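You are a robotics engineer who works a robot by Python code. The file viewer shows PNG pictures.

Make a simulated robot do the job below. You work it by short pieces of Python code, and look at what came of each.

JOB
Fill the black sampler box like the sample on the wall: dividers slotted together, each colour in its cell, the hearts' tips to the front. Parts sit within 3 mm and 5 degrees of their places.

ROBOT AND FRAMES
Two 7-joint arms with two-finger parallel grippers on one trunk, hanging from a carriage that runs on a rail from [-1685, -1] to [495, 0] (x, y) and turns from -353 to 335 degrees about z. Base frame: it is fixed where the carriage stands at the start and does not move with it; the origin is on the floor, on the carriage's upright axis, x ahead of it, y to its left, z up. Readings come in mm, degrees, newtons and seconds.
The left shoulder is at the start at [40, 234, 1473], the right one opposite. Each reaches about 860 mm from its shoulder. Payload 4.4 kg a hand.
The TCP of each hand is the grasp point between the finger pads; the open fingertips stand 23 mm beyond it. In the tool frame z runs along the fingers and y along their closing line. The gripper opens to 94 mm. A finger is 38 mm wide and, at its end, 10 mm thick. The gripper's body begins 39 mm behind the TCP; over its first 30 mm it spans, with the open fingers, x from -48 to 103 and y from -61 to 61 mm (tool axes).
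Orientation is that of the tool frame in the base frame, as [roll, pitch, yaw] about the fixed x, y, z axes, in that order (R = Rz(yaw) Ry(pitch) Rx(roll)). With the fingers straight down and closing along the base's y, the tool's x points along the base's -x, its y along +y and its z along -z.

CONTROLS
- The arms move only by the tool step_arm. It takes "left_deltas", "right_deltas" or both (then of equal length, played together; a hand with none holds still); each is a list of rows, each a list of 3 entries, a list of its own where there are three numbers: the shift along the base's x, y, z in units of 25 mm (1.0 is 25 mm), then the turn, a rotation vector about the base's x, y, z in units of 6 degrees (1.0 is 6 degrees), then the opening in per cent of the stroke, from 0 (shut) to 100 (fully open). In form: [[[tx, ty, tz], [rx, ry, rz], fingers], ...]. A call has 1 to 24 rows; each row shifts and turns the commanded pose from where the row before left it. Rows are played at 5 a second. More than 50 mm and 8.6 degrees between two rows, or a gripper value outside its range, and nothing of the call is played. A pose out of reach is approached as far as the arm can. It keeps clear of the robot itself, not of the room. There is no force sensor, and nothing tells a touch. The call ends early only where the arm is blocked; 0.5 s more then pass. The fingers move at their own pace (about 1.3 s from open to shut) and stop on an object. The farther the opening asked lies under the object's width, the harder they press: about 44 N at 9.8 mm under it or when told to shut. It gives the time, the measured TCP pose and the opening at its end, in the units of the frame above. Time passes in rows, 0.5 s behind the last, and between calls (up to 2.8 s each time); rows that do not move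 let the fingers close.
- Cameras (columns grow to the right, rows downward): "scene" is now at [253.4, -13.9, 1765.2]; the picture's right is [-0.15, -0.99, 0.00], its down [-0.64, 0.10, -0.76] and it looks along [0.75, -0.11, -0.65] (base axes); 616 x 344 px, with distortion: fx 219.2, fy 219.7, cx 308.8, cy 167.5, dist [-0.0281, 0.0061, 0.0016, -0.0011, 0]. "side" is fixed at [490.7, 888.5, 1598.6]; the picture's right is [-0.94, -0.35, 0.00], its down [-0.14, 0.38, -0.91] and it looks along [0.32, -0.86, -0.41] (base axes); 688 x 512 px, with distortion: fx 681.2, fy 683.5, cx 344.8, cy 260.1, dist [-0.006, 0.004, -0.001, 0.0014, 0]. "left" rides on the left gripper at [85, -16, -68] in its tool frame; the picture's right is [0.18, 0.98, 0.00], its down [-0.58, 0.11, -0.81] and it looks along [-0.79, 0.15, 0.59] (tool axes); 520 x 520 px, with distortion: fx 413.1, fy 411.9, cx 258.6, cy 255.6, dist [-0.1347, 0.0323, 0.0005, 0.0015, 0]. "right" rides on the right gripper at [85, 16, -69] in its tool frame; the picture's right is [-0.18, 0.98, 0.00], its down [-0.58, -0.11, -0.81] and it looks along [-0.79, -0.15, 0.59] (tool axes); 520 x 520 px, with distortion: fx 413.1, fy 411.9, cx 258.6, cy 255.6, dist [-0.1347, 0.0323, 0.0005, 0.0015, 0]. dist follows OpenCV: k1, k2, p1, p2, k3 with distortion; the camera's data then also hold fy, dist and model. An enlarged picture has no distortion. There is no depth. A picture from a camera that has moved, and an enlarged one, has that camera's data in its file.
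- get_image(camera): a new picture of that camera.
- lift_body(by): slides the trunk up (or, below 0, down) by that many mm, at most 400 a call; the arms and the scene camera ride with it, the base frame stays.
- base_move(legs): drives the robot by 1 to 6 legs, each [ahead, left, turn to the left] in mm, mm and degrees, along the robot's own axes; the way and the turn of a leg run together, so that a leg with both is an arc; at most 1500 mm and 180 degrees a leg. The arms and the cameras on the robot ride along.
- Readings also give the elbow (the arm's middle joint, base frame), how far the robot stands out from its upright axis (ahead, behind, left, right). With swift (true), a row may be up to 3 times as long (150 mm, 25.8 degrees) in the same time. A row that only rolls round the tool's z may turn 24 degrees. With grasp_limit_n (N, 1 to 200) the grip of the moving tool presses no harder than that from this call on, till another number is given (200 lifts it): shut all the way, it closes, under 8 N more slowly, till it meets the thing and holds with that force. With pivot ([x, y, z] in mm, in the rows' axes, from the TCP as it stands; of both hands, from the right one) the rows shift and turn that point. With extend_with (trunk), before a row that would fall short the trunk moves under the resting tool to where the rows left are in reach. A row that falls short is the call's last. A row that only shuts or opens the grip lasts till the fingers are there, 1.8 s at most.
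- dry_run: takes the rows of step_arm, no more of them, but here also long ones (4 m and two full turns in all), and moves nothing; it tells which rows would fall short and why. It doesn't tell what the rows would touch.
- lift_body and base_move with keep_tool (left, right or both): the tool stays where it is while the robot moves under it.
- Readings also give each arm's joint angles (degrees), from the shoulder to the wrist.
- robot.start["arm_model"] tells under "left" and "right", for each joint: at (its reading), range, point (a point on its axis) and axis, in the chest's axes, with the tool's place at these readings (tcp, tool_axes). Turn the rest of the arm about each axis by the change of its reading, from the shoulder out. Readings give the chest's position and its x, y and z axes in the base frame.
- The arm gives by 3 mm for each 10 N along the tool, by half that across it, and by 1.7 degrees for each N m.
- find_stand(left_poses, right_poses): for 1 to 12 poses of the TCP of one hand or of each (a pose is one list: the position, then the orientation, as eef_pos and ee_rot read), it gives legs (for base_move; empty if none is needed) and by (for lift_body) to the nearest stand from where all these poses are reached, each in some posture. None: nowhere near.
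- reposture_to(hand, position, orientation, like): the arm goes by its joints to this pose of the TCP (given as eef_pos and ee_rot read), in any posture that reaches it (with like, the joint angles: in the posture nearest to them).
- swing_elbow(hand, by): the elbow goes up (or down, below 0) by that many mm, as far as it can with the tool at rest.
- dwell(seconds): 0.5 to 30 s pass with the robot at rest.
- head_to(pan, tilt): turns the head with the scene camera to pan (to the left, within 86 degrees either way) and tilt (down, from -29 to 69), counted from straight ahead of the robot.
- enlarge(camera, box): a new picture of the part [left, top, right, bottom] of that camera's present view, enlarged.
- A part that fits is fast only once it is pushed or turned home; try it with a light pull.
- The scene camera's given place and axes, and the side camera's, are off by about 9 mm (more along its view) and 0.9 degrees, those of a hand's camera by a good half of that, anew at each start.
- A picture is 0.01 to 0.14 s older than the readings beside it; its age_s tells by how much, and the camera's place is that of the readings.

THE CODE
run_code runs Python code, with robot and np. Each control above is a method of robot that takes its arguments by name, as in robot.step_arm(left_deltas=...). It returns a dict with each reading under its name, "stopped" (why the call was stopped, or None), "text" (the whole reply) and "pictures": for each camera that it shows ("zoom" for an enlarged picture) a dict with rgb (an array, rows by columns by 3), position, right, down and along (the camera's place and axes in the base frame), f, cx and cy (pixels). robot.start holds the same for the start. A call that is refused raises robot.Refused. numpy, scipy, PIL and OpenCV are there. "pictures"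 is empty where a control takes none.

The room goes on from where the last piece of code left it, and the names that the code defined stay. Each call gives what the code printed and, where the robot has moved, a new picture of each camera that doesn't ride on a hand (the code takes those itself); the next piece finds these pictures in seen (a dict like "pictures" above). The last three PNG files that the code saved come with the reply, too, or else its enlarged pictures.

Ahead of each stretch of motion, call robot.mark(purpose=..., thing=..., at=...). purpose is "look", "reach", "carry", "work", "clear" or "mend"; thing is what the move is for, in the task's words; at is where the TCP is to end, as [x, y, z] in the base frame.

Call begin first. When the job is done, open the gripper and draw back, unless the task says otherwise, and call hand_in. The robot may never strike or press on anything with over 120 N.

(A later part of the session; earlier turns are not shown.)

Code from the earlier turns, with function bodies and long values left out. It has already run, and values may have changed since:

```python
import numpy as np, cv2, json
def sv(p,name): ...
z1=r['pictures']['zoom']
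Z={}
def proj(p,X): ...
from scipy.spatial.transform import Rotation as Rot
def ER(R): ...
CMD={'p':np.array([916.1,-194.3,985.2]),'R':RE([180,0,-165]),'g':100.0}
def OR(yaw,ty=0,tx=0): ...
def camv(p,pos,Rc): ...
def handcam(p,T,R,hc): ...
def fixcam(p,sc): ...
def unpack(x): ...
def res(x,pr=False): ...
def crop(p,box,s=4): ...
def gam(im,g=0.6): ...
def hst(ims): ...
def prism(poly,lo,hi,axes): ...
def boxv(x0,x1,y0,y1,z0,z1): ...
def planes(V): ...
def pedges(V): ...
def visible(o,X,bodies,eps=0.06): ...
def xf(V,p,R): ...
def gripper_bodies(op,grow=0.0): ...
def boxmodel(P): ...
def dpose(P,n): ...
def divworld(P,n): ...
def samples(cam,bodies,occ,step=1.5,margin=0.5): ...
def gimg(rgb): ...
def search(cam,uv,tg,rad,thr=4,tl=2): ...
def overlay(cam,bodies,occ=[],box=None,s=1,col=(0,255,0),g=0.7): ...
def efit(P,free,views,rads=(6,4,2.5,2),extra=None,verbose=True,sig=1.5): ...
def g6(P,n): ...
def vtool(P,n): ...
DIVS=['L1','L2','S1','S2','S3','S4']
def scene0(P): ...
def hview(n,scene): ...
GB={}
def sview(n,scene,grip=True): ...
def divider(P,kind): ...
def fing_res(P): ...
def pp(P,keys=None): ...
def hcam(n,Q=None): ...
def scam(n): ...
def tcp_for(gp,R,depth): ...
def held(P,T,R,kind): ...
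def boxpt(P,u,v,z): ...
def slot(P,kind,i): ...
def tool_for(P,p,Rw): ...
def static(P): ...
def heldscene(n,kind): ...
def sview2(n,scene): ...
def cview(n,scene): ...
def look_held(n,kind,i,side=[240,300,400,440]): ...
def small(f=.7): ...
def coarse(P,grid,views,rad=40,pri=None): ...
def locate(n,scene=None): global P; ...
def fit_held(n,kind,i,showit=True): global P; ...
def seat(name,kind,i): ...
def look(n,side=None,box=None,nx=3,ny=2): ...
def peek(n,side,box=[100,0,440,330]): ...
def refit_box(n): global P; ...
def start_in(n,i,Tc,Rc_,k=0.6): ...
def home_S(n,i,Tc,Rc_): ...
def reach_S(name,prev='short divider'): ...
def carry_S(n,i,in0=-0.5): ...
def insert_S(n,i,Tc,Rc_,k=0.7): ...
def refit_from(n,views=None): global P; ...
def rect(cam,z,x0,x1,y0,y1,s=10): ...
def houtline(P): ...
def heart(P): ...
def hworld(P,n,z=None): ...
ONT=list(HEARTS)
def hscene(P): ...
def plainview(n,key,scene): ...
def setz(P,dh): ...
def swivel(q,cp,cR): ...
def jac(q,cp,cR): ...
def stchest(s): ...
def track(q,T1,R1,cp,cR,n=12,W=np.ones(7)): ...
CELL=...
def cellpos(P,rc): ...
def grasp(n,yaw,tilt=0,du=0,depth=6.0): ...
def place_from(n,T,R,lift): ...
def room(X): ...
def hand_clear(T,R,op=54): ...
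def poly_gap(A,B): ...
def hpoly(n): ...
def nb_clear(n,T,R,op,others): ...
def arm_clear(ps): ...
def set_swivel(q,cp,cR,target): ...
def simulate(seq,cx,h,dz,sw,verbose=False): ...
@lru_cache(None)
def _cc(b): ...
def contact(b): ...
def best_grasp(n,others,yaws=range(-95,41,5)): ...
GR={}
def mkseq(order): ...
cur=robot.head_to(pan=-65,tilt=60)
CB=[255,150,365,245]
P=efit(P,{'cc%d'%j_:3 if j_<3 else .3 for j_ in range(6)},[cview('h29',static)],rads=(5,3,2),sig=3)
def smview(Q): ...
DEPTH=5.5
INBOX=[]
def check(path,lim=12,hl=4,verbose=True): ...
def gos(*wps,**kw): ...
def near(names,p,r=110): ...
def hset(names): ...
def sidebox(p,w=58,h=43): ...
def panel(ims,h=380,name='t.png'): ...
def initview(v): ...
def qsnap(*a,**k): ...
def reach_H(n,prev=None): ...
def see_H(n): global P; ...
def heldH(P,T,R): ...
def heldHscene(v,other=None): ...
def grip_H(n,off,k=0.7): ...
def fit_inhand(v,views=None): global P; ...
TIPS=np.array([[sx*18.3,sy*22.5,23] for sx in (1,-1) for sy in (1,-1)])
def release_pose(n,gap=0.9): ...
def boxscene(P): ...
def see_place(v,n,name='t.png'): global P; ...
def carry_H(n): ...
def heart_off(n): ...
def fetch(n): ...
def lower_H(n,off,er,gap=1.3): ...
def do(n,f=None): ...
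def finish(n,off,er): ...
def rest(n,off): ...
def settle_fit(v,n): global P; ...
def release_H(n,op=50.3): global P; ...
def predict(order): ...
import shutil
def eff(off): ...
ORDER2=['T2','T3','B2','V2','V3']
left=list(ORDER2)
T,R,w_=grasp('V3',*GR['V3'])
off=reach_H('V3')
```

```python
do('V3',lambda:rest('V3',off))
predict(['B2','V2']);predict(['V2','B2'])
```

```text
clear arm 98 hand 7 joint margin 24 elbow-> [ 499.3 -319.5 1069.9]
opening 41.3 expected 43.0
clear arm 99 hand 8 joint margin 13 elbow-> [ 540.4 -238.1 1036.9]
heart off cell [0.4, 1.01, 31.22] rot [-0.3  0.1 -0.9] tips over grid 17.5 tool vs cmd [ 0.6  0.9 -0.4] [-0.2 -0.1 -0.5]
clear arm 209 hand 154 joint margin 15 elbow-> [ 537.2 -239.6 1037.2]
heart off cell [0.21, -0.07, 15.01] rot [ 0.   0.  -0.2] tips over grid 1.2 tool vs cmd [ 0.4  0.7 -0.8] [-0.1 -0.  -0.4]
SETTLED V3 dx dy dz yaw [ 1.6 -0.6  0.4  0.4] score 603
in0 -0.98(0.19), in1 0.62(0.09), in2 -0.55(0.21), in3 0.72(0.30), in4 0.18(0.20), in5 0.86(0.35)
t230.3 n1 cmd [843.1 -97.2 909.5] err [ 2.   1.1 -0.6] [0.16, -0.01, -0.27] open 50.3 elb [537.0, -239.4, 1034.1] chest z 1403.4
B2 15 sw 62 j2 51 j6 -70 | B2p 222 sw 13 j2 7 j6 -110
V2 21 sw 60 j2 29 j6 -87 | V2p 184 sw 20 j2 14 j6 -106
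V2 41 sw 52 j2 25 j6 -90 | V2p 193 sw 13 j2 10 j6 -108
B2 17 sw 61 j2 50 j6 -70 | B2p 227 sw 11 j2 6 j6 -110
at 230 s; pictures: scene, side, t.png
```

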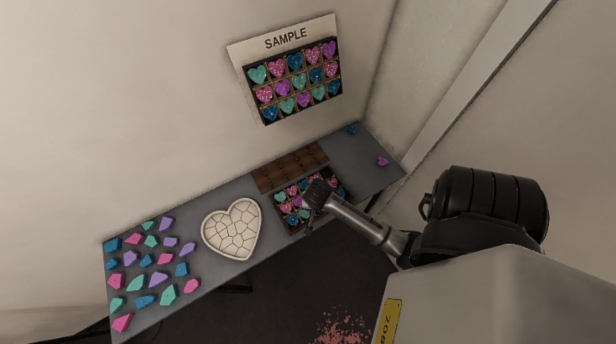

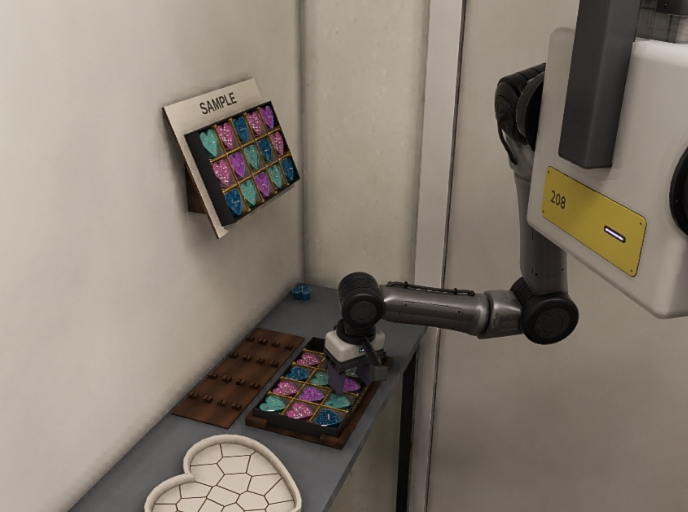

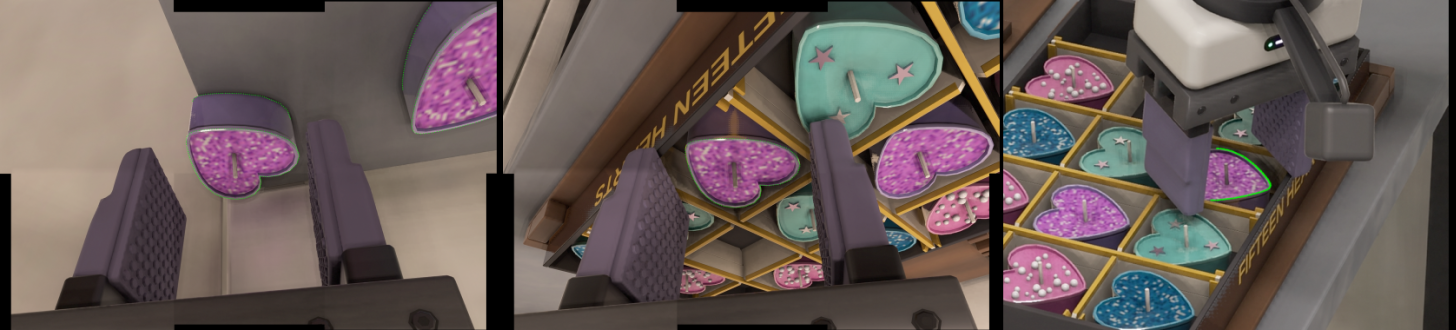

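```python
do('V2')
for g in [(-40,8,9),(-40,10,9),(-40,12,9),(-40,12,5),(-35,10,9),(22,9,8),(13,12,5),(13,14,5)]:
    T,R,w_=grasp('B2',*g,depth=DEPTH);GR['B2']=g;print(g,'wall',round(hand_clear(T,R,w_+7),1),np.round(np.hstack(contact(g[0]-P['B2_a'])),1),end=' ');predict(['B2'])
```

```text
clear arm 44 hand 10 joint margin 15 elbow-> [ 564.4 -396.9 1105.3]
t233.5 n14 cmd [ 883.6 -458.7  908.3] err [ 0.9  3.8 -0.1] [0.14, 0.14, -0.43] open 50.3 elb [567.5, -391.4, 1100.7] chest z 1403.7
n/med [(92, 0.35), (84, 0.33)]
V2 moved by fit [ 0.2 -0.6  0.1] tool vs cmd [-0.4  2.  -0.8] [ 0.1  0.1 -0.4]
clear arm 44 hand 9 joint margin 27 elbow-> [ 568.4 -390.5 1100.6]
t234.7 n4 cmd [ 884.1 -460.5  889.8] err [ 0.2  2.4 -0. ] [0.07, 0.07, -0.43] open 50.3 elb [569.8, -389.2, 1096.8] chest z 1403.7
t236.0 n1 cmd [ 884.1 -460.5  889.8] err [ 0.2  2.5 -0. ] [-0.0, 0.14, -0.43] open 42.6 elb [569.8, -389.2, 1096.8] chest z 1403.7
opening 42.6 expected 43.4
n/med [(87, 0.33)]
in0 -0.15(0.12), in1 0.44(0.06), in2 -0.37(0.17), in3 -0.14(0.24), in4 0.14(0.19), in5 -0.15(0.30)
clear arm 43 hand 9 joint margin 8 elbow-> [ 627.8 -221.2 1034.2]
t239.0 n13 cmd [ 950.4 -214.   922.9] err [-1.1  1.7 -2. ] [-0.06, 0.06, -0.34] open 42.6 elb [628.3, -222.2, 1033.9] chest z 1403.5
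n/med [(87, 0.39)]
in0 -0.19(0.12), in1 0.46(0.06), in2 -0.21(0.17), in3 -0.00(0.25), in4 0.26(0.19), in5 0.11(0.31)
n/med [(537, 0.55), (1299, 0.2)]
heart off cell [-1.24, -0.66, 24.76] rot [ 0.1  0.3 -0.6] tips over grid 15.1 tool vs cmd [-1.3 -0.5 -2.7] [-0.   0.1 -0.4]
clear arm 200 hand 50 joint margin 11 elbow-> [ 626.  -220.6 1033.8]
t240.1 n4 cmd [ 951.2 -214.   908.3] err [ 0.7  1.6 -2.3] [-0.16, -0.07, -0.2] open 42.6 elb [628.6, -218.6, 1032.7] chest z 1403.5
n/med [(77, 0.48)]
in0 -1.81(0.18), in1 -0.08(0.07), in2 2.31(0.24), in3 0.62(0.29), in4 0.05(0.23), in5 1.01(0.36)
n/med [(498, 0.57), (1204, 0.2)]
heart off cell [-0.4, -2.02, 8.63] rot [-0.4  0.4 -1. ] tips over grid 1.3 tool vs cmd [-0.8 -0.3 -1.9] [-0.2 -0.1 -0.3]
t240.9 n2 cmd [ 951.7 -211.8  908.3] err [-0.4  1.9 -1.2] [-0.16, -0.17, -0.2] open 42.6 elb [628.5, -219.3, 1034.1] chest z 1403.5
n/med [(72, 0.43)]
in0 -2.74(0.21), in1 0.18(0.09), in2 4.74(0.27), in3 1.62(0.32), in4 -0.10(0.26), in5 1.44(0.38)
n/med [(470, 0.58), (1201, 0.21)]
heart off cell [0.76, -0.35, 6.12] rot [-0.5  1.3 -1.7] tips over grid 1.0 tool vs cmd [-0.4  0.  -2.1] [-0.3 -0.1 -0.3]
t241.7 n1 cmd [ 951.7 -211.8  908.3] err [-0.5  2.  -1.3] [-0.16, -0.17, -0.2] open 50.3 elb [625.4, -216.5, 1033.1] chest z 1403.5
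SETTLED V2 dx dy dz yaw [3.1 3.2 0.1 1.6] score 221

Traceback (most recent call last):
  File "code86", line 2, in <module>
    do('V2')
    ~~^^^^^^
  File "code74", line 15, in do
    with contextlib.redirect_stdout(buf): (f or (lambda:finish(n,*fetch(n))))()
                                          ~~~~~~~~~~~~~~~~~~~~~~~~~~~~~~~~~~~^^
  File "code74", line 15, in <lambda>
    with contextlib.redirect_stdout(buf): (f or (lambda:finish(n,*fetch(n))))()
                                                        ~~~~~~^^^^^^^^^^^^^
  File "code75", line 11, in finish
    assert np.linalg.norm(r_[:2])<2.5 and abs(r_[3])<4 and abs(r_[2])<1.5
           ^^^^^^^^^^^^^^^^^^^^^^^^^^^^^^^^^^^^^^^^^^^^^^^^^^^^^^^^^^^^^^
AssertionError
at 242 s; pictures: scene, side, t.png
```

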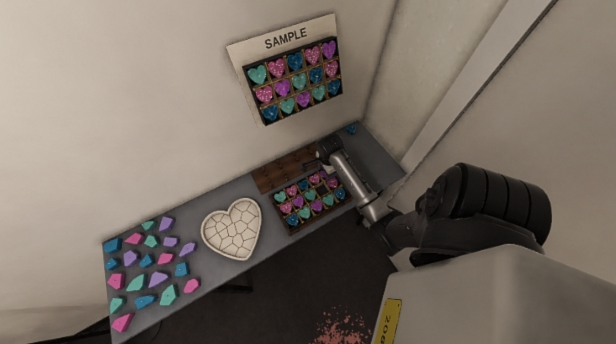

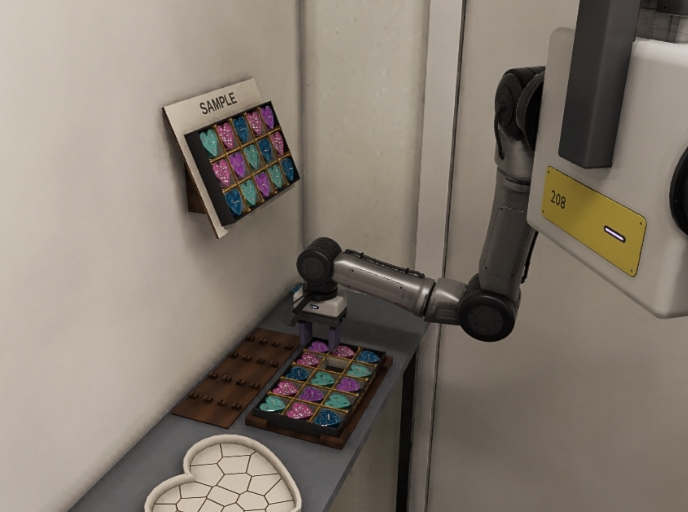

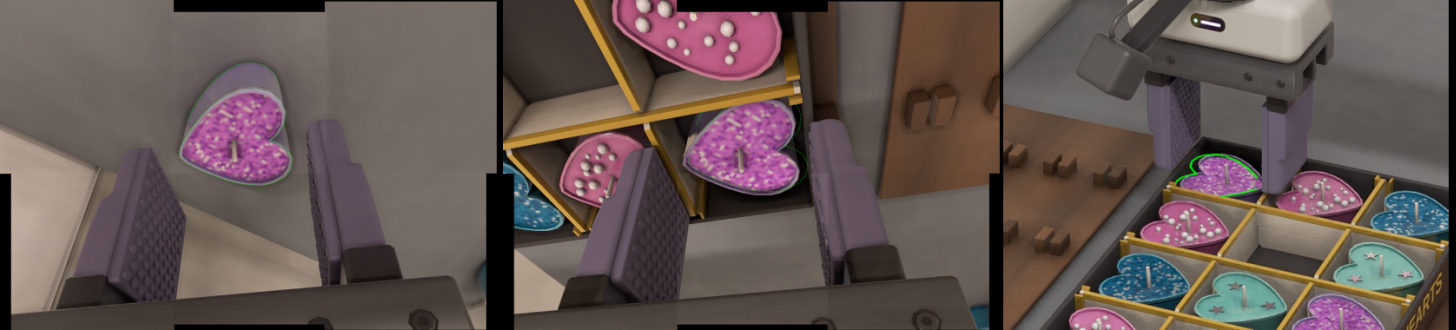

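```python
def closeup(v,n,Q):
    cam,B,occ=hview(v,boxscene)(Q);cam2,B2,occ2=sview2(v,boxscene)(Q)
    u=proj(cam,cellpos(P,CELL[n]))[0].astype(int);u2=proj(cam2,cellpos(P,CELL[n]))[0].astype(int)
    sv(hst([overlay(cam,B,occ,box=(u[0]-300,u[1]-260,u[0]+300,u[1]+260),s=1.3),overlay(cam2,B2,occ2,box=(u2[0]-130,u2[1]-110,u2[0]+130,u2[1]+110),s=3)]),'t.png')
n='V2';Q=dict(P);Q[n+'_x'],Q[n+'_y'],Q[n+'_z']=cellpos(P,CELL[n])+[0,0,.4];Q[n+'_a']=P['byaw'];closeup('rV2',n,Q)
print(vtool(P,'rV2')[0]-CMD['p'])
```

```text
[-0.6  0.6 -2.1]
at 242 s; pictures: t.png
```

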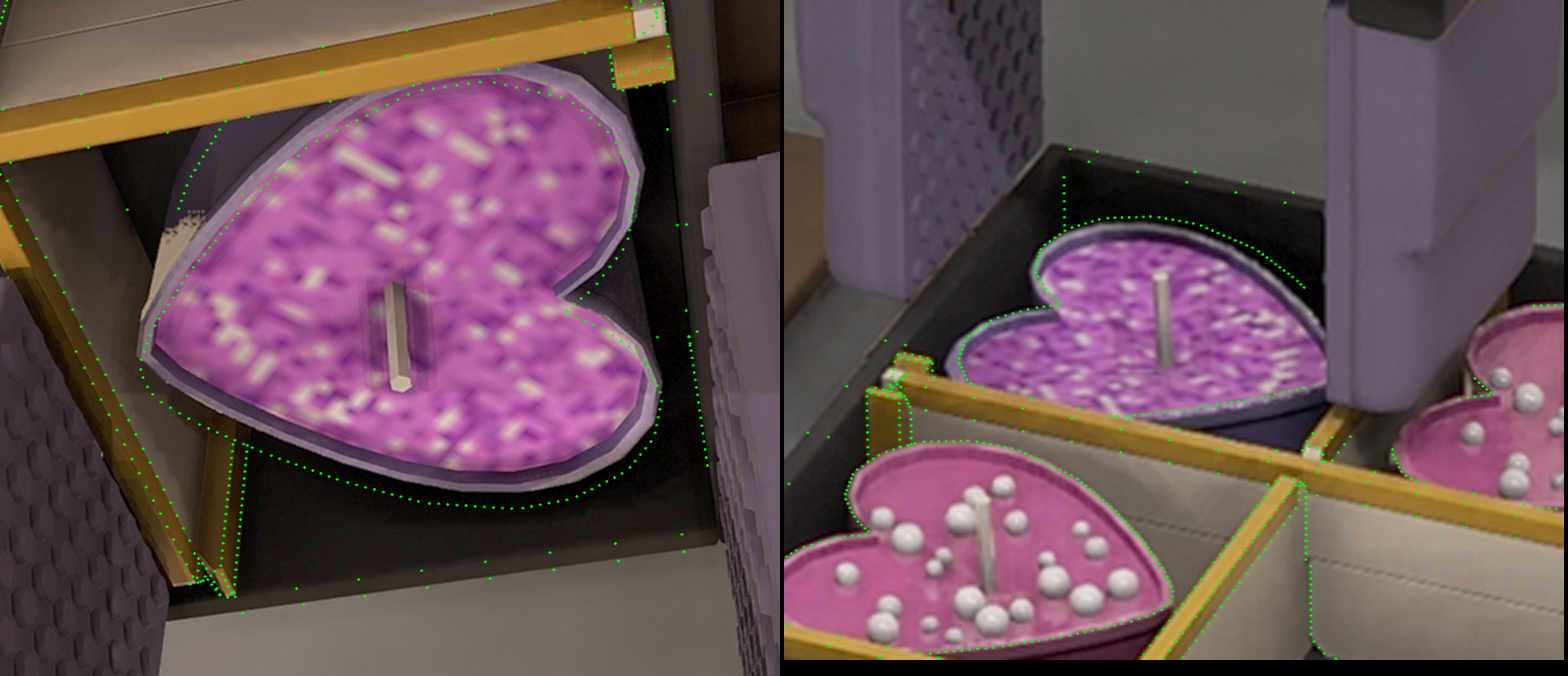

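```python
P['V2_x'],P['V2_y'],P['V2_z']=cellpos(P,CELL['V2'])+[0.5,2.2,.4];P['V2_a']=P['byaw']
def survey(v,hand=True):
    global P
    qsnap(v+'s','side',[240,325,400,450],2,2);qsnap(v+'c','scene',CB,1,2)
    if v not in Z: qsnap(v,'right');initview(v)
    fr={'bx':1,'by':1,'byaw':.3};fr.update({'cc%d'%j_:2 if j_<3 else .2 for j_ in range(6)})
    for d in DIVS: fr.update({d+'x':.7,d+'y':.7,d+'z':1,d+'a':.3})
    for m_ in INBOX: fr.update({m_+'_x':2,m_+'_y':2,m_+'_z':.3,m_+'_a':4})
    VV=[sview2(v,boxscene),cview(v,boxscene)]
    if hand: fr.update({v+'_%d'%j_:0.9 if j_<3 else 0.15 for j_ in range(6)});VV.append(hview(v,boxscene))
    P=efit(P,fr,VV,rads=(5,3,2,2),sig=3)
    print('box',np.array([P['bx'],P['by'],P['byaw']]))
    for m_ in sorted(INBOX,key=lambda m_:CELL[m_]):
        d=np.array([P[m_+'_x'],P[m_+'_y'],P[m_+'_z']])-cellpos(P,CELL[m_]);print(CELL[m_],m_,d,'dist',round(float(np.linalg.norm(d[:2])),1),'yaw',round(P[m_+'_a']-P['byaw'],1))
    return VV
VV=survey('rV2');closeup('rV2','V2',P)
```

```text
n/med [(2140, 0.2), (2275, 0.24), (525, 0.26)]
box [ 899.5 -104.4   -0.4]
(0, 0) T1 [ 0.  -0.1  0.4] dist 0.1 yaw -1.1
(0, 1) K1 [-0.1  1.1  0.4] dist 1.1 yaw -0.3
(0, 2) B1 [-1.6  1.4  0.4] dist 2.1 yaw 0.7
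(0, 3) K2 [0.1 0.8 0.4] dist 0.8 yaw -1.2
(0, 4) V2 [0.4 2.2 0.4] dist 2.3 yaw -1.9
(1, 0) K3 [ 0.1 -0.2  0.4] dist 0.3 yaw -1.2
(1, 1) V1 [0.6 0.5 0.4] dist 0.7 yaw 1.4
(1, 2) T2 [ 0.1 -0.8  0.4] dist 0.8 yaw -0.9
(1, 4) K4 [-0.8 -0.3  0.5] dist 0.9 yaw -0.0
(2, 0) B4 [-0.3  0.1  0.4] dist 0.3 yaw -0.0
(2, 1) T4 [1.2 1.5 0.5] dist 1.9 yaw -0.2
(2, 2) V3 [ 1.6 -0.4  0.4] dist 1.6 yaw 0.0
(2, 3) T3 [-0.7  1.   0.6] dist 1.3 yaw -0.6
(2, 4) B3 [-0.7 -0.2  0.3] dist 0.8 yaw 0.4
at 242 s; pictures: t.png
```

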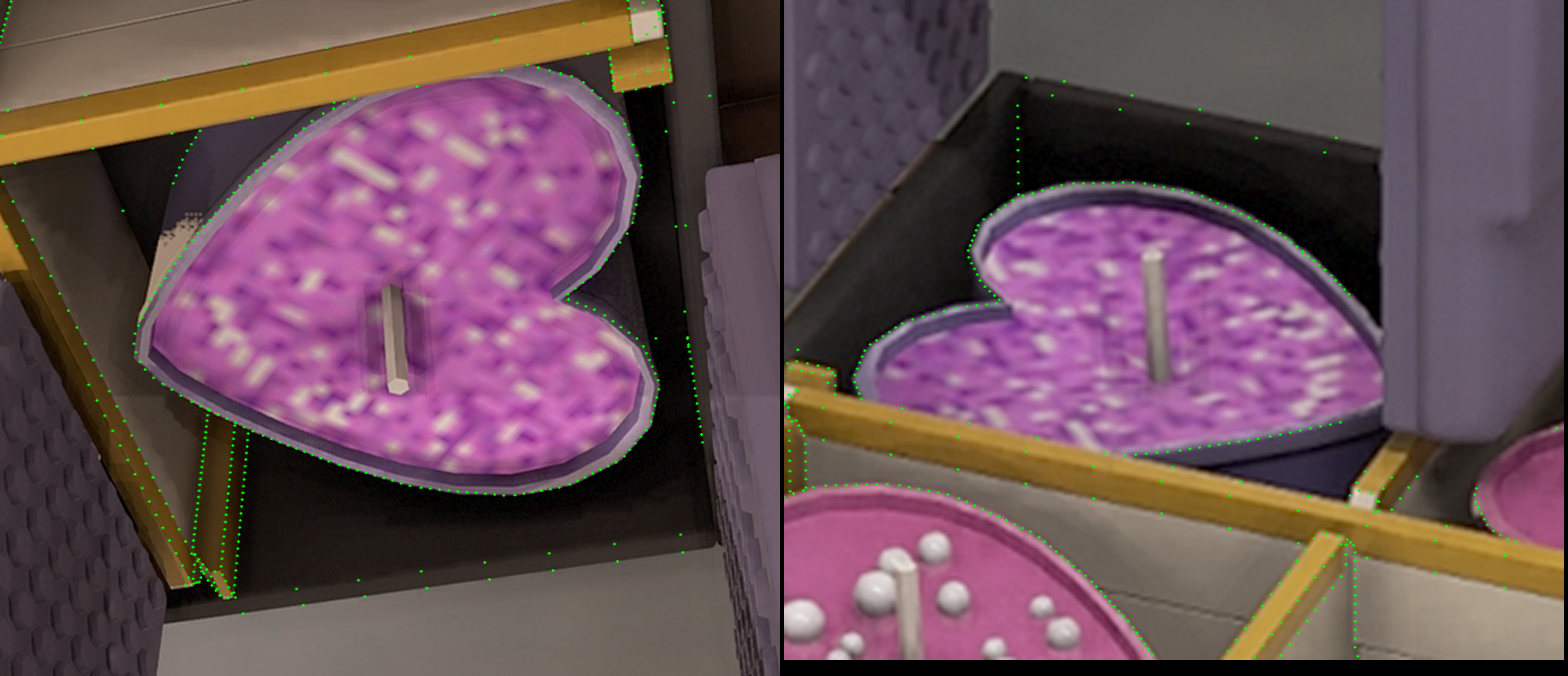

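```python
for g in [(-40,10,9),(-40,12,9),(-40,14,9),(-35,10,9),(-35,12,9),(22,9,8),(35,8,9),(13,14,5)]:
    T,R,w_=grasp('B2',*g,depth=DEPTH);GR['B2']=g;print(g,'wall',round(hand_clear(T,R,w_+7),1),np.round(np.hstack(contact(g[0]-P['B2_a'])),1),end=' ');predict(['B2'])
GR['B2']=(-38,12,9);cp,cR=stchest(cur);q=np.array(cur['right_joint angles'])
for n,T,R in mkseq(['B2']): q=track(q,T+[0,0,40],R,cp,cR,n=10);print(q,jac(q,cp,cR)[3][3])
```

```text
(-40, 10, 9) wall 0.0 [43.   4.5 -3.3 -0.7 -7.4  5.3 -2.2] B2 64 sw 41 j2 41 j6 -79 | B2p 209 sw -10 j2 -6 j6 -115
(-40, 12, 9) wall 1.6 [43.   4.5 -3.3 -0.7 -7.4  5.3 -2.2] B2 64 sw 42 j2 40 j6 -77 | B2p 205 sw -10 j2 -6 j6 -116
(-40, 14, 9) wall 3.1 [43.   4.5 -3.3 -0.7 -7.4  5.3 -2.2] B2 64 sw 42 j2 40 j6 -76 | B2p 201 sw -10 j2 -6 j6 -118
(-35, 10, 9) wall 0.3 [43.2  4.5 -1.8  1.  -3.  10.4 -2. ] B2 59 sw 43 j2 42 j6 -77 | B2p 214 sw -8 j2 -5 j6 -115
(-35, 12, 9) wall 2.2 [43.2  4.5 -1.8  1.  -3.  10.4 -2. ] B2 59 sw 43 j2 41 j6 -76 | B2p 210 sw -9 j2 -5 j6 -116
(22, 9, 8) wall 8.5 [ 44.5   0.9 -11.6  -6.3  -4.5  -1.    0.5] B2 18 sw 60 j2 50 j6 -71 | B2p 233 sw 10 j2 5 j6 -110
(35, 8, 9) wall 8.6 [45.3  2.2 -7.7 -4.5 -7.6 -5.   1.1] B2 14 sw 63 j2 52 j6 -71 | B2p 209 sw 15 j2 8 j6 -108
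(13, 14, 5) wall 7.5 [ 43.3   0.  -11.8  11.4  -2.2   1.8   0. ] B2 22 sw 58 j2 48 j6 -66 | B2p 238 sw 6 j2 3 j6 -112
[ -2.8  40.6  31.5  64.5  28.8 -76.7  34.3] [ 741.7 -370.9 1129. ]
[   4.9   -5.9   35.8  107.2  -16.9 -116.2  134.6] [ 618.5 -119.5 1032.6]
at 242 s; pictures: none, as the robot has not moved
```

```python
def see_place(v,n,name='t.png'):
    global P
    qsnap(v,'right');qsnap(v+'s','side',sidebox(cellpos(P,CELL[n])+[0,0,8]));fr=initview(v)
    low=v[0]=='q'
    if not low: fit_inhand(v)
    def V0_(P):
        cam,B,occ=hview(v,boxscene)(P);return cam,B,occ+[V for V,u in heldHscene(v)(P)]
    g_=np.arange(-3,3.01,0.2);P=coarse(P,{v+'_%d'%j_:g_ for j_ in range(3)},[V0_])
    fr.update(in0=1,in1=1,in2=1,in3=1,in4=1,in5=2)
    VV=[hview(v,heldHscene(v,boxscene)),sview2(v,heldHscene(v,boxscene))];GB[v]=gripper_bodies(Z[v]['state']['right_opening']+2.5,0.0)
    P=efit(P,fr,VV,rads=(4,3,2),sig=3);pp(P,['in%d'%j_ for j_ in range(6)])
    T,R=vtool(P,v);p,Rw=heldH(P,T,R);er=np.degrees(Rot.from_matrix(R@CMD['R'].T).as_rotvec())
    print('heart off cell',np.round(p-cellpos(P,CELL[n]),2).tolist(),'rot',ER(Rw)-[0,0,P['byaw']],'tips over grid',round(xf(TIPS,T,R)[:,2].min()-P['z0']-P['H'],1),'tool vs cmd',T-CMD['p'],er)
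    u=proj(VV[0](P)[0],p)[0].astype(int)
    panel([overlay(*VV[0](P),box=(u[0]-380,u[1]-330,u[0]+380,u[1]+330)),overlay(*VV[1](P))],h=560,name=name)
    return T-CMD['p'],er
GR['B2']=(26,9,9);T,R,w_=grasp('B2',*GR['B2'],depth=DEPTH);print(hand_clear(T,R,52),np.round(np.hstack(contact(26-P['B2_a'])),1))
off=reach_H('B2')
```

```text
9.221418061745908 [ 44.7   1.2 -11.1  -5.1  -5.4  -2.4   0.6]
clear arm 21 hand 9 joint margin 10 elbow-> [ 750.9 -404.6 1163.5]
t245.8 n19 cmd [1080.1 -454.1  906.7] err [ 0.9  2.6 -1.1] [0.18, 0.09, -0.27] open 51.4 elb [750.6, -402.3, 1161.1] chest z 1403.9
n/med [(70, 0.53), (65, 0.48)]
B2 moved by fit [ 0.3 -0.2 -0.5] tool vs cmd [-0.5  1.  -0.9] [ 0.3  0.1 -0.2]
at 246 s; pictures: scene, side, t0.png
```

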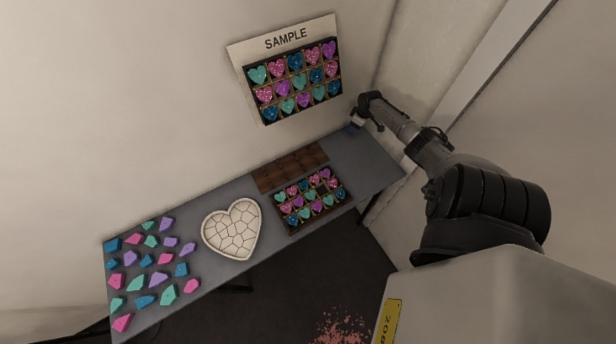

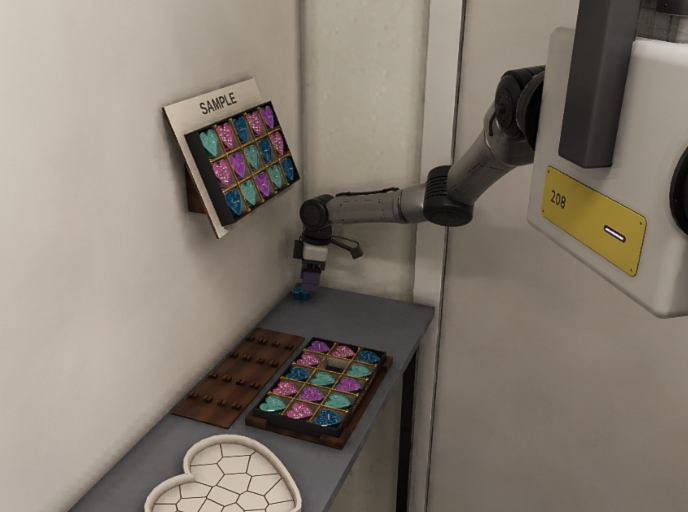

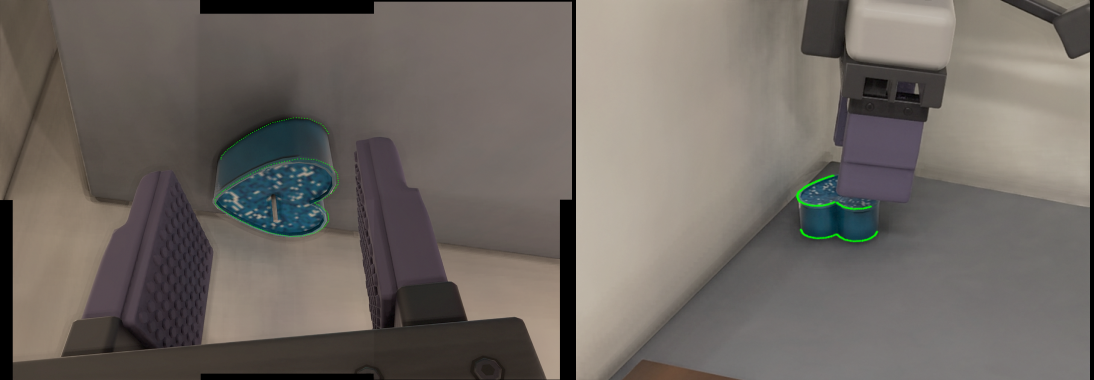

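```python
n='B2';grip_H(n,eff(off)*[1,1,0.5],k=1)
qsnap('g'+n,'right');initview('g'+n);V=fit_inhand('g'+n)
sv(overlay(*V(P),box=(450,330,1200,950),s=0.8),'t0.png')
assert abs(P['in2'])<2 and abs(P['in5'])<12
off,er=carry_H(n)
```

```text
clear arm 29 hand 9 joint margin 46 elbow-> [ 759.1 -393.7 1159.3]
t247.1 n4 cmd [1080.8 -455.1  888.2] err [ 1.3  1.8 -0.7] [0.18, 0.09, -0.37] open 51.4 elb [761.4, -389.4, 1157.3] chest z 1403.9
t248.3 n1 cmd [1080.8 -455.1  888.2] err [ 0.4  3.  -2.3] [0.18, 0.09, -0.37] open 43.6 elb [759.7, -391.6, 1157.3] chest z 1403.9
opening 43.6 expected 44.8
n/med [(86, 0.6)]
in0 -0.50(0.22), in1 0.28(0.08), in2 -0.08(0.24), in3 0.47(0.36), in4 1.72(0.20), in5 -0.13(0.46)
clear arm 18 hand 9 joint margin 8 elbow-> [ 577.9 -200.  1029.5]
t252.8 n20 cmd [ 895.5 -138.3  926. ] err [0.2 1.8 0. ] [0.12, 0.02, -0.26] open 43.6 elb [576.7, -192.2, 1028.7] chest z 1403.4
n/med [(79, 0.49)]
in0 -0.02(0.22), in1 0.25(0.08), in2 -0.58(0.24), in3 -0.11(0.34), in4 1.96(0.18), in5 -1.25(0.49)
n/med [(820, 0.5), (1379, 0.19)]
in0 -0.06(0.29), in1 0.26(0.13), in2 -0.51(0.32), in3 -0.12(0.47), in4 1.93(0.26), in5 -1.35(0.66)
heart off cell [-0.88, 1.05, 33.14] rot [ 0.4 -0.3  1. ] tips over grid 18.0 tool vs cmd [-0.6  0.5  0. ] [ 0.1  0.  -0.3]
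at 253 s; pictures: scene, side, t0.png, t.png
```

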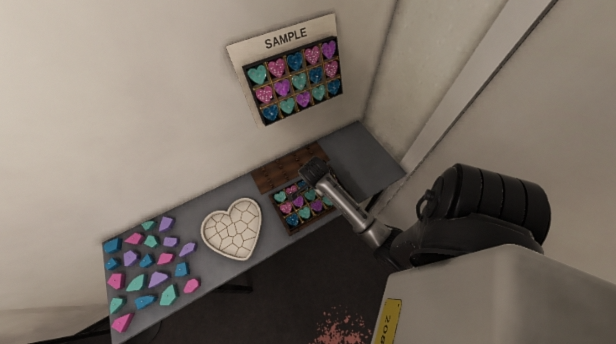

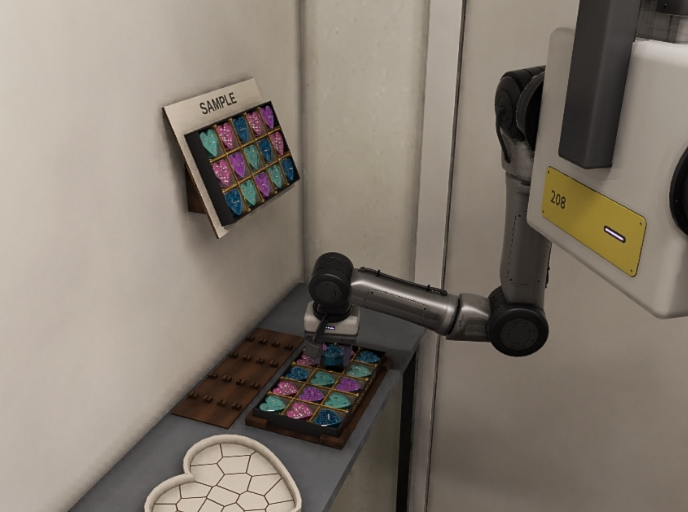

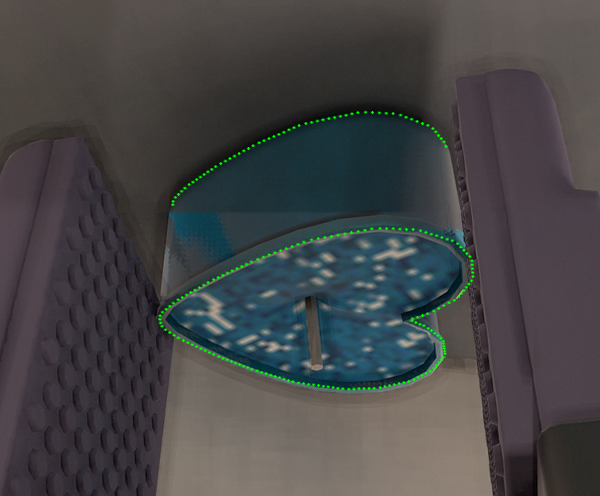

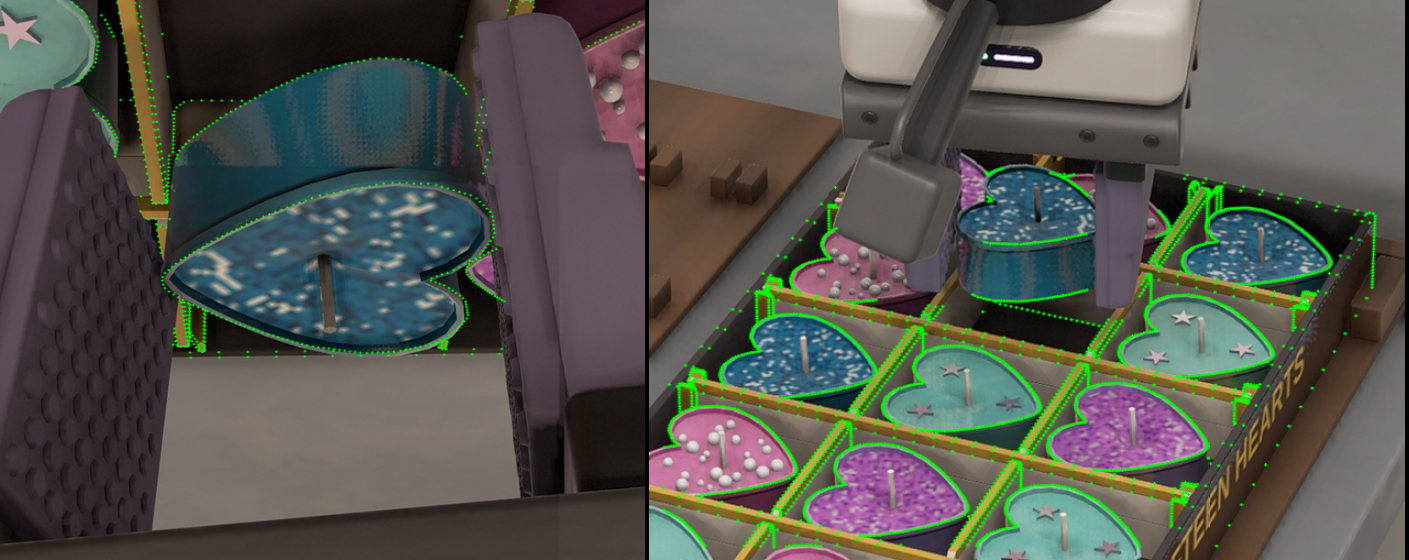

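```python
v='pB2';P.update(in3=0.3,in4=0.2,in0=-0.4,in2=-0.3,in5=0.)
VV=[hview(v,heldHscene(v)),sview2(v,heldHscene(v))];GB[v]=gripper_bodies(46,0.0)
P=efit(P,dict(in0=1,in1=1,in2=1,in3=.5,in4=.5,in5=2),VV,rads=(4,3,2),sig=2);pp(P,['in%d'%j_ for j_ in range(6)])
off,er=lower_H('B2',off,er)
```

```text
n/med [(72, 0.27), (45, 0.75)]
in0 0.16(0.18), in1 0.22(0.08), in2 -0.63(0.20), in3 0.38(0.26), in4 0.20(0.16), in5 0.18(0.43)
clear arm 253 hand 97 joint margin 10 elbow-> [ 574.8 -195.8 1028.7]
t254.3 n5 cmd [ 896.3 -140.   909.4] err [ 0.3  1.2 -0.7] [0.19, -0.11, -0.21] open 43.6 elb [574.1, -191.9, 1028.0] chest z 1403.4
n/med [(896, 0.49), (1216, 0.2)]
in0 0.13(0.42), in1 0.28(0.14), in2 -0.59(0.38), in3 0.34(0.39), in4 0.15(0.27), in5 0.63(0.64)
heart off cell [-0.54, -0.23, 15.04] rot [ 0.  -0.2 -0.5] tips over grid 0.6 tool vs cmd [-1.1  0.4 -1.1] [ 0.1 -0.1 -0.2]
at 254 s; pictures: scene, side, t.png
```

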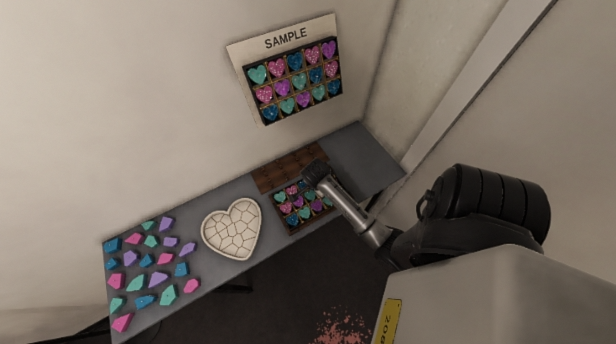

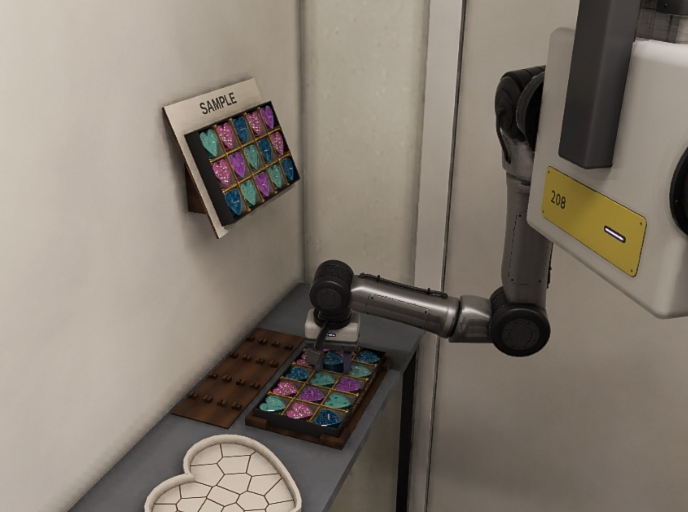

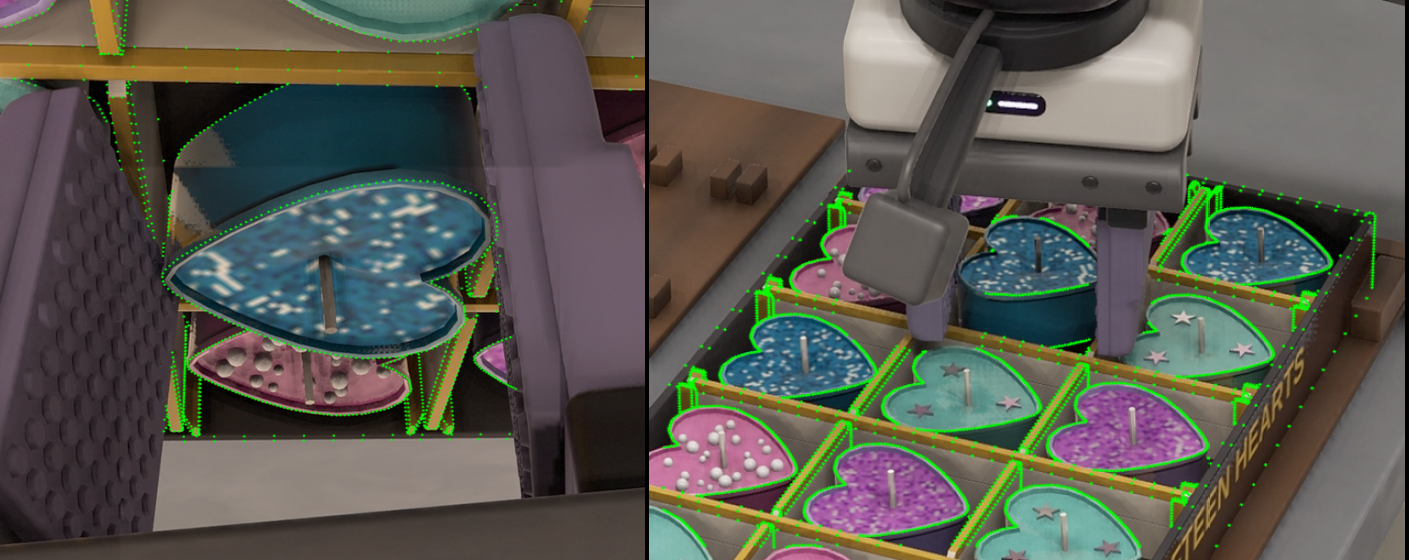

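```python
release_H('B2',op=52)
closeup('rB2','B2',P)
```

```text
t254.8 n1 cmd [ 896.3 -140.   909.4] err [ 0.4  1.2 -0.8] [0.19, -0.11, -0.21] open 51.7 elb [574.1, -191.9, 1028.0] chest z 1403.4
SETTLED B2 dx dy dz yaw [-0.5 -0.   0.5 -0.1] score 528
at 255 s; pictures: scene, side, t.png
```

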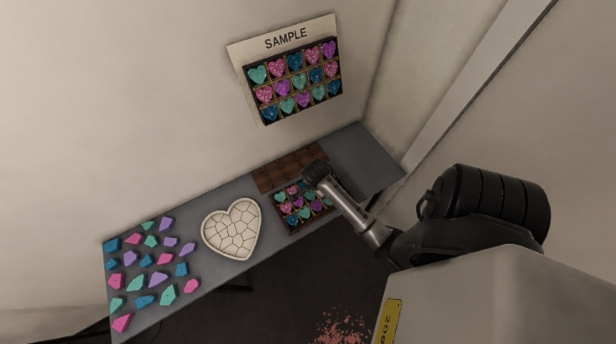

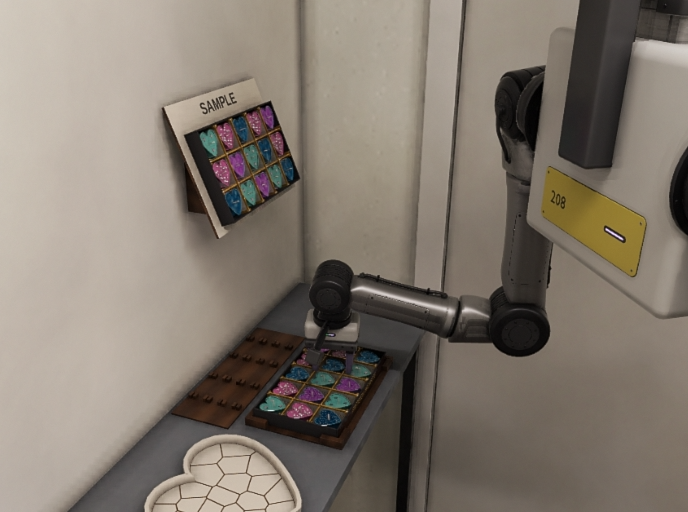

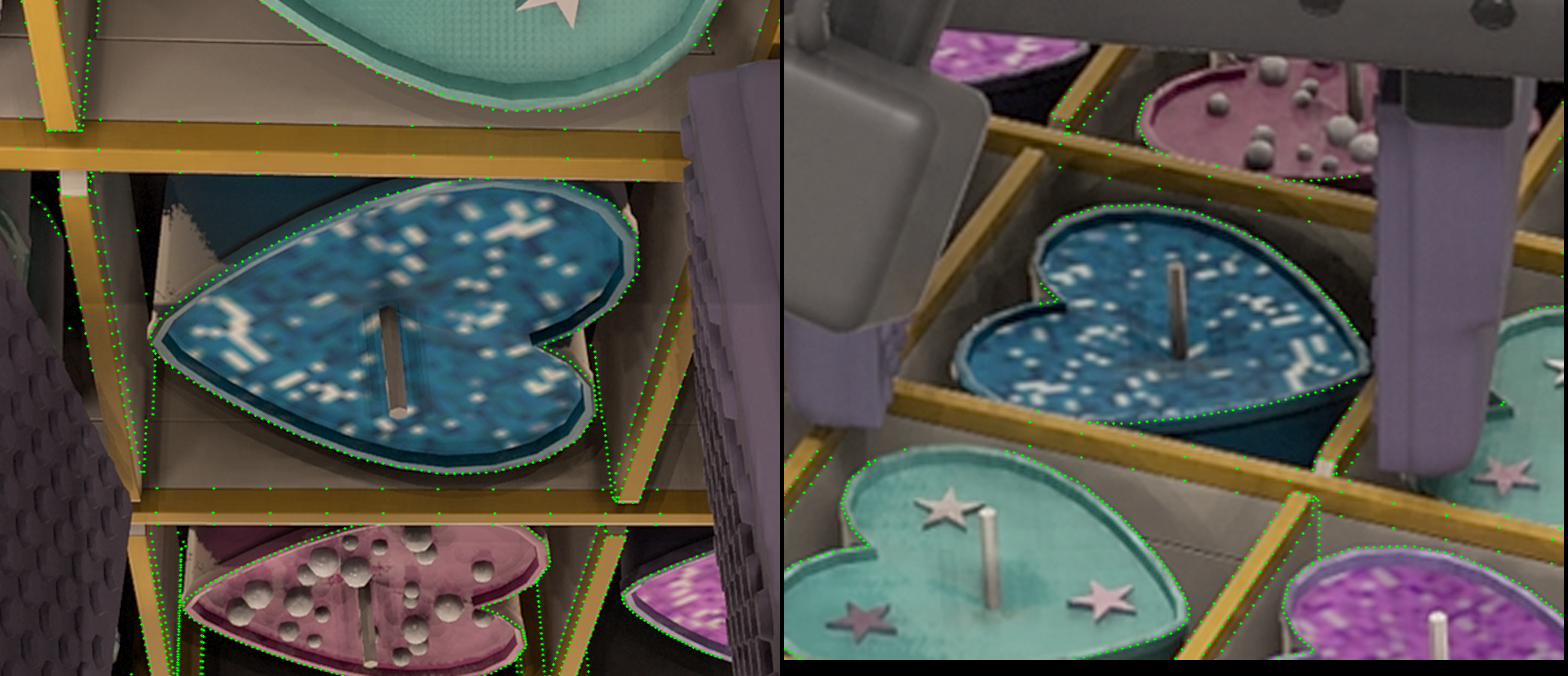

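```python
p0=CMD['p'].copy();R0_=CMD['R'];Te=np.array([800,-310,985.])
robot.mark(purpose='clear',thing='sampler box',at=[float(x) for x in Te])
gos((p0+[0,0,16],R0_,None,18),(p0+[-3,-5,38],R0_,None,25),(Te,OR(-65,-8),94),v=36)
VV=survey('fin',hand=False)
for d,(kind,i) in {'L2':('L',0),'L1':('L',1),'S2':('S',0),'S1':('S',1),'S4':('S',2),'S3':('S',3)}.items(): print(d,np.round(dpose(P,d)[0]-slot(P,kind,i)[0],1).tolist(),round(P[d+'a']-ER(slot(P,kind,i)[1])[2],1))
top=rect(VV[1](P)[0],878.5,810,990,-245,35,3)
sv(hst([gam(top,.75),cv2.resize(z1['rgb'][60:330,130:500],None,fx=2,fy=2,interpolation=cv2.INTER_CUBIC)]),'t.png')
sv(cv2.resize(Z['fins']['rgb'],None,fx=.7,fy=.7,interpolation=cv2.INTER_AREA),'t2.png')
```

```text
clear arm 140 hand 92 joint margin 7 elbow-> [ 457.4 -308.7 1078.2]
t257.0 n9 cmd [ 800. -310.  985.] err [-1.4  2.4 -0.1] [0.08, -0.23, -0.17] open 93.9 elb [452.4, -308.1, 1079.3] chest z 1403.4
n/med [(2300, 0.17), (2422, 0.25)]
box [ 899.4 -104.4   -0.4]
(0, 0) T1 [ 0.  -0.2  0.4] dist 0.2 yaw -1.1
(0, 1) K1 [-0.1  1.   0.4] dist 1.1 yaw -0.3
(0, 2) B1 [-1.5  1.3  0.4] dist 2.0 yaw 0.6
(0, 3) K2 [0.1 0.8 0.4] dist 0.8 yaw -1.5
(0, 4) V2 [0.4 2.1 0.5] dist 2.2 yaw -2.3
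(1, 0) K3 [ 0.1 -0.3  0.4] dist 0.3 yaw -1.2
(1, 1) V1 [0.6 0.4 0.4] dist 0.7 yaw 1.3
(1, 2) T2 [ 0.2 -0.8  0.4] dist 0.8 yaw -1.0
(1, 3) B2 [-0.4 -0.1  0.5] dist 0.5 yaw -0.8
(1, 4) K4 [-0.8 -0.4  0.5] dist 0.9 yaw -0.4
(2, 0) B4 [-0.3  0.   0.4] dist 0.3 yaw -0.0
(2, 1) T4 [1.2 1.4 0.5] dist 1.8 yaw -0.2
(2, 2) V3 [ 1.6 -0.5  0.5] dist 1.7 yaw -0.0
(2, 3) T3 [-0.7  1.   0.6] dist 1.2 yaw -0.6
(2, 4) B3 [-0.7 -0.2  0.4] dist 0.7 yaw 0.3
L2 [0.1, -0.1, -0.0] 0.1
L1 [0.1, -0.1, -0.1] 0.1
S2 [-0.2, 0.2, -0.0] -0.0
S1 [-0.4, 0.1, -0.1] 0.2
S4 [0.2, 0.2, -0.1] 0.0
S3 [0.4, -0.1, -0.0] -0.0
at 257 s; pictures: scene, side, t.png, t2.png
```

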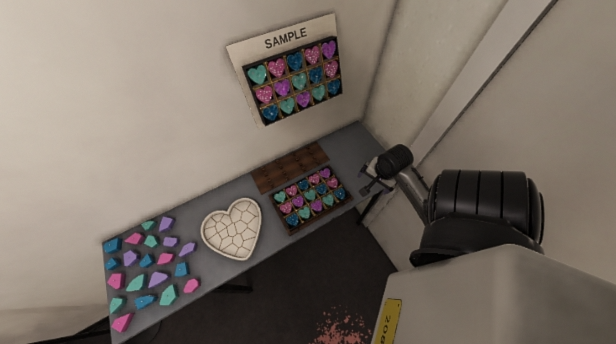

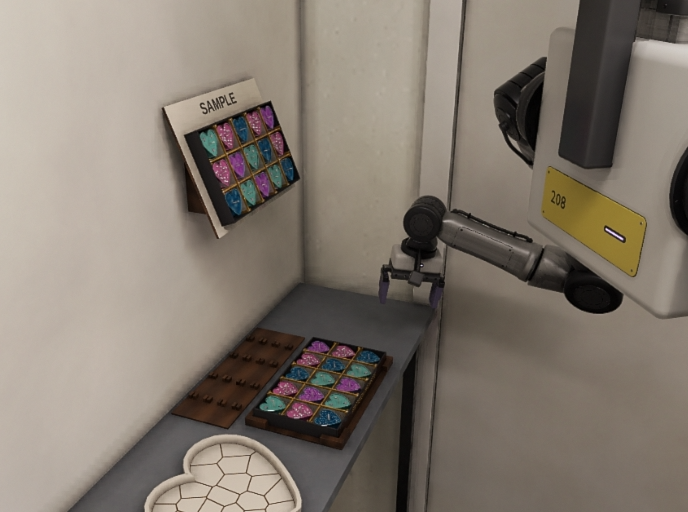

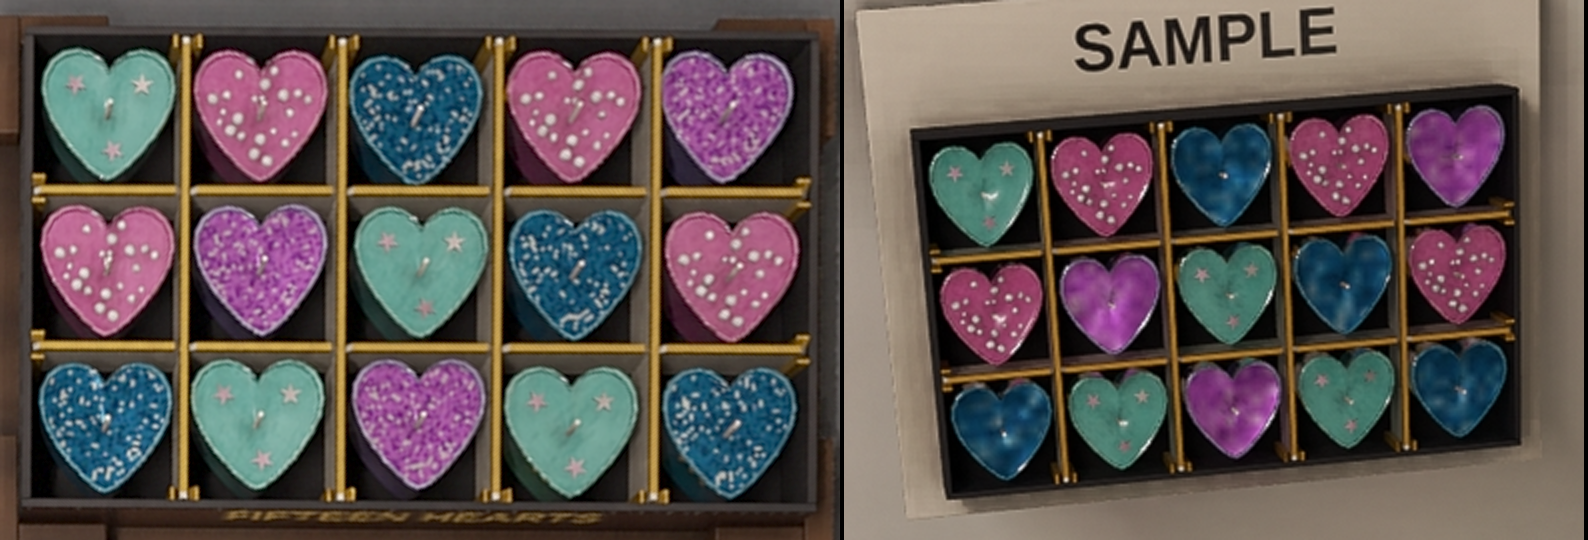

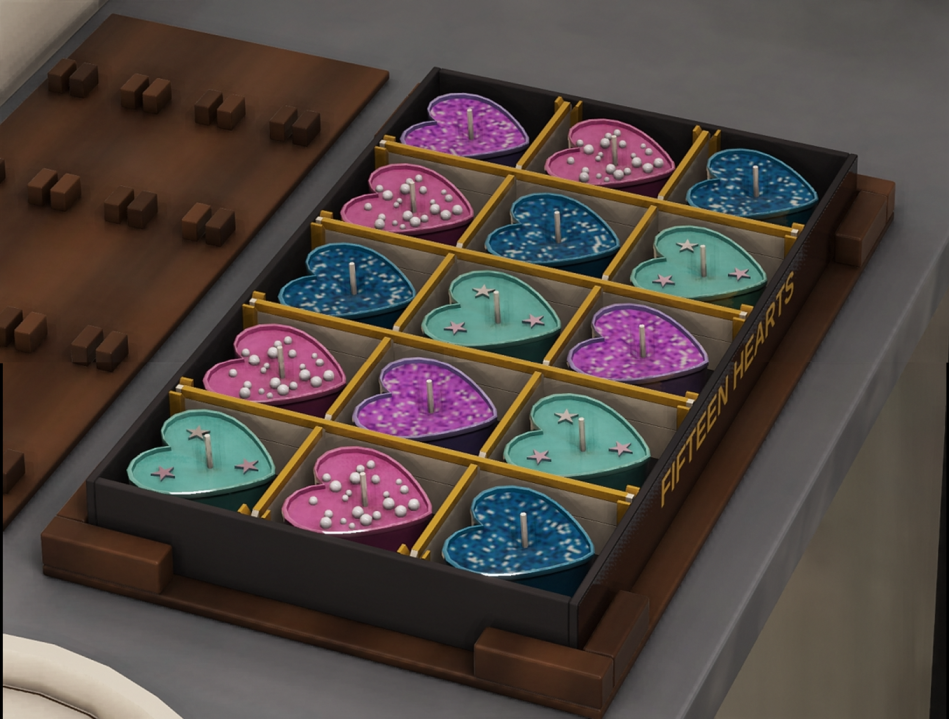

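Request:
hand_in()

```text
Handed in.
```

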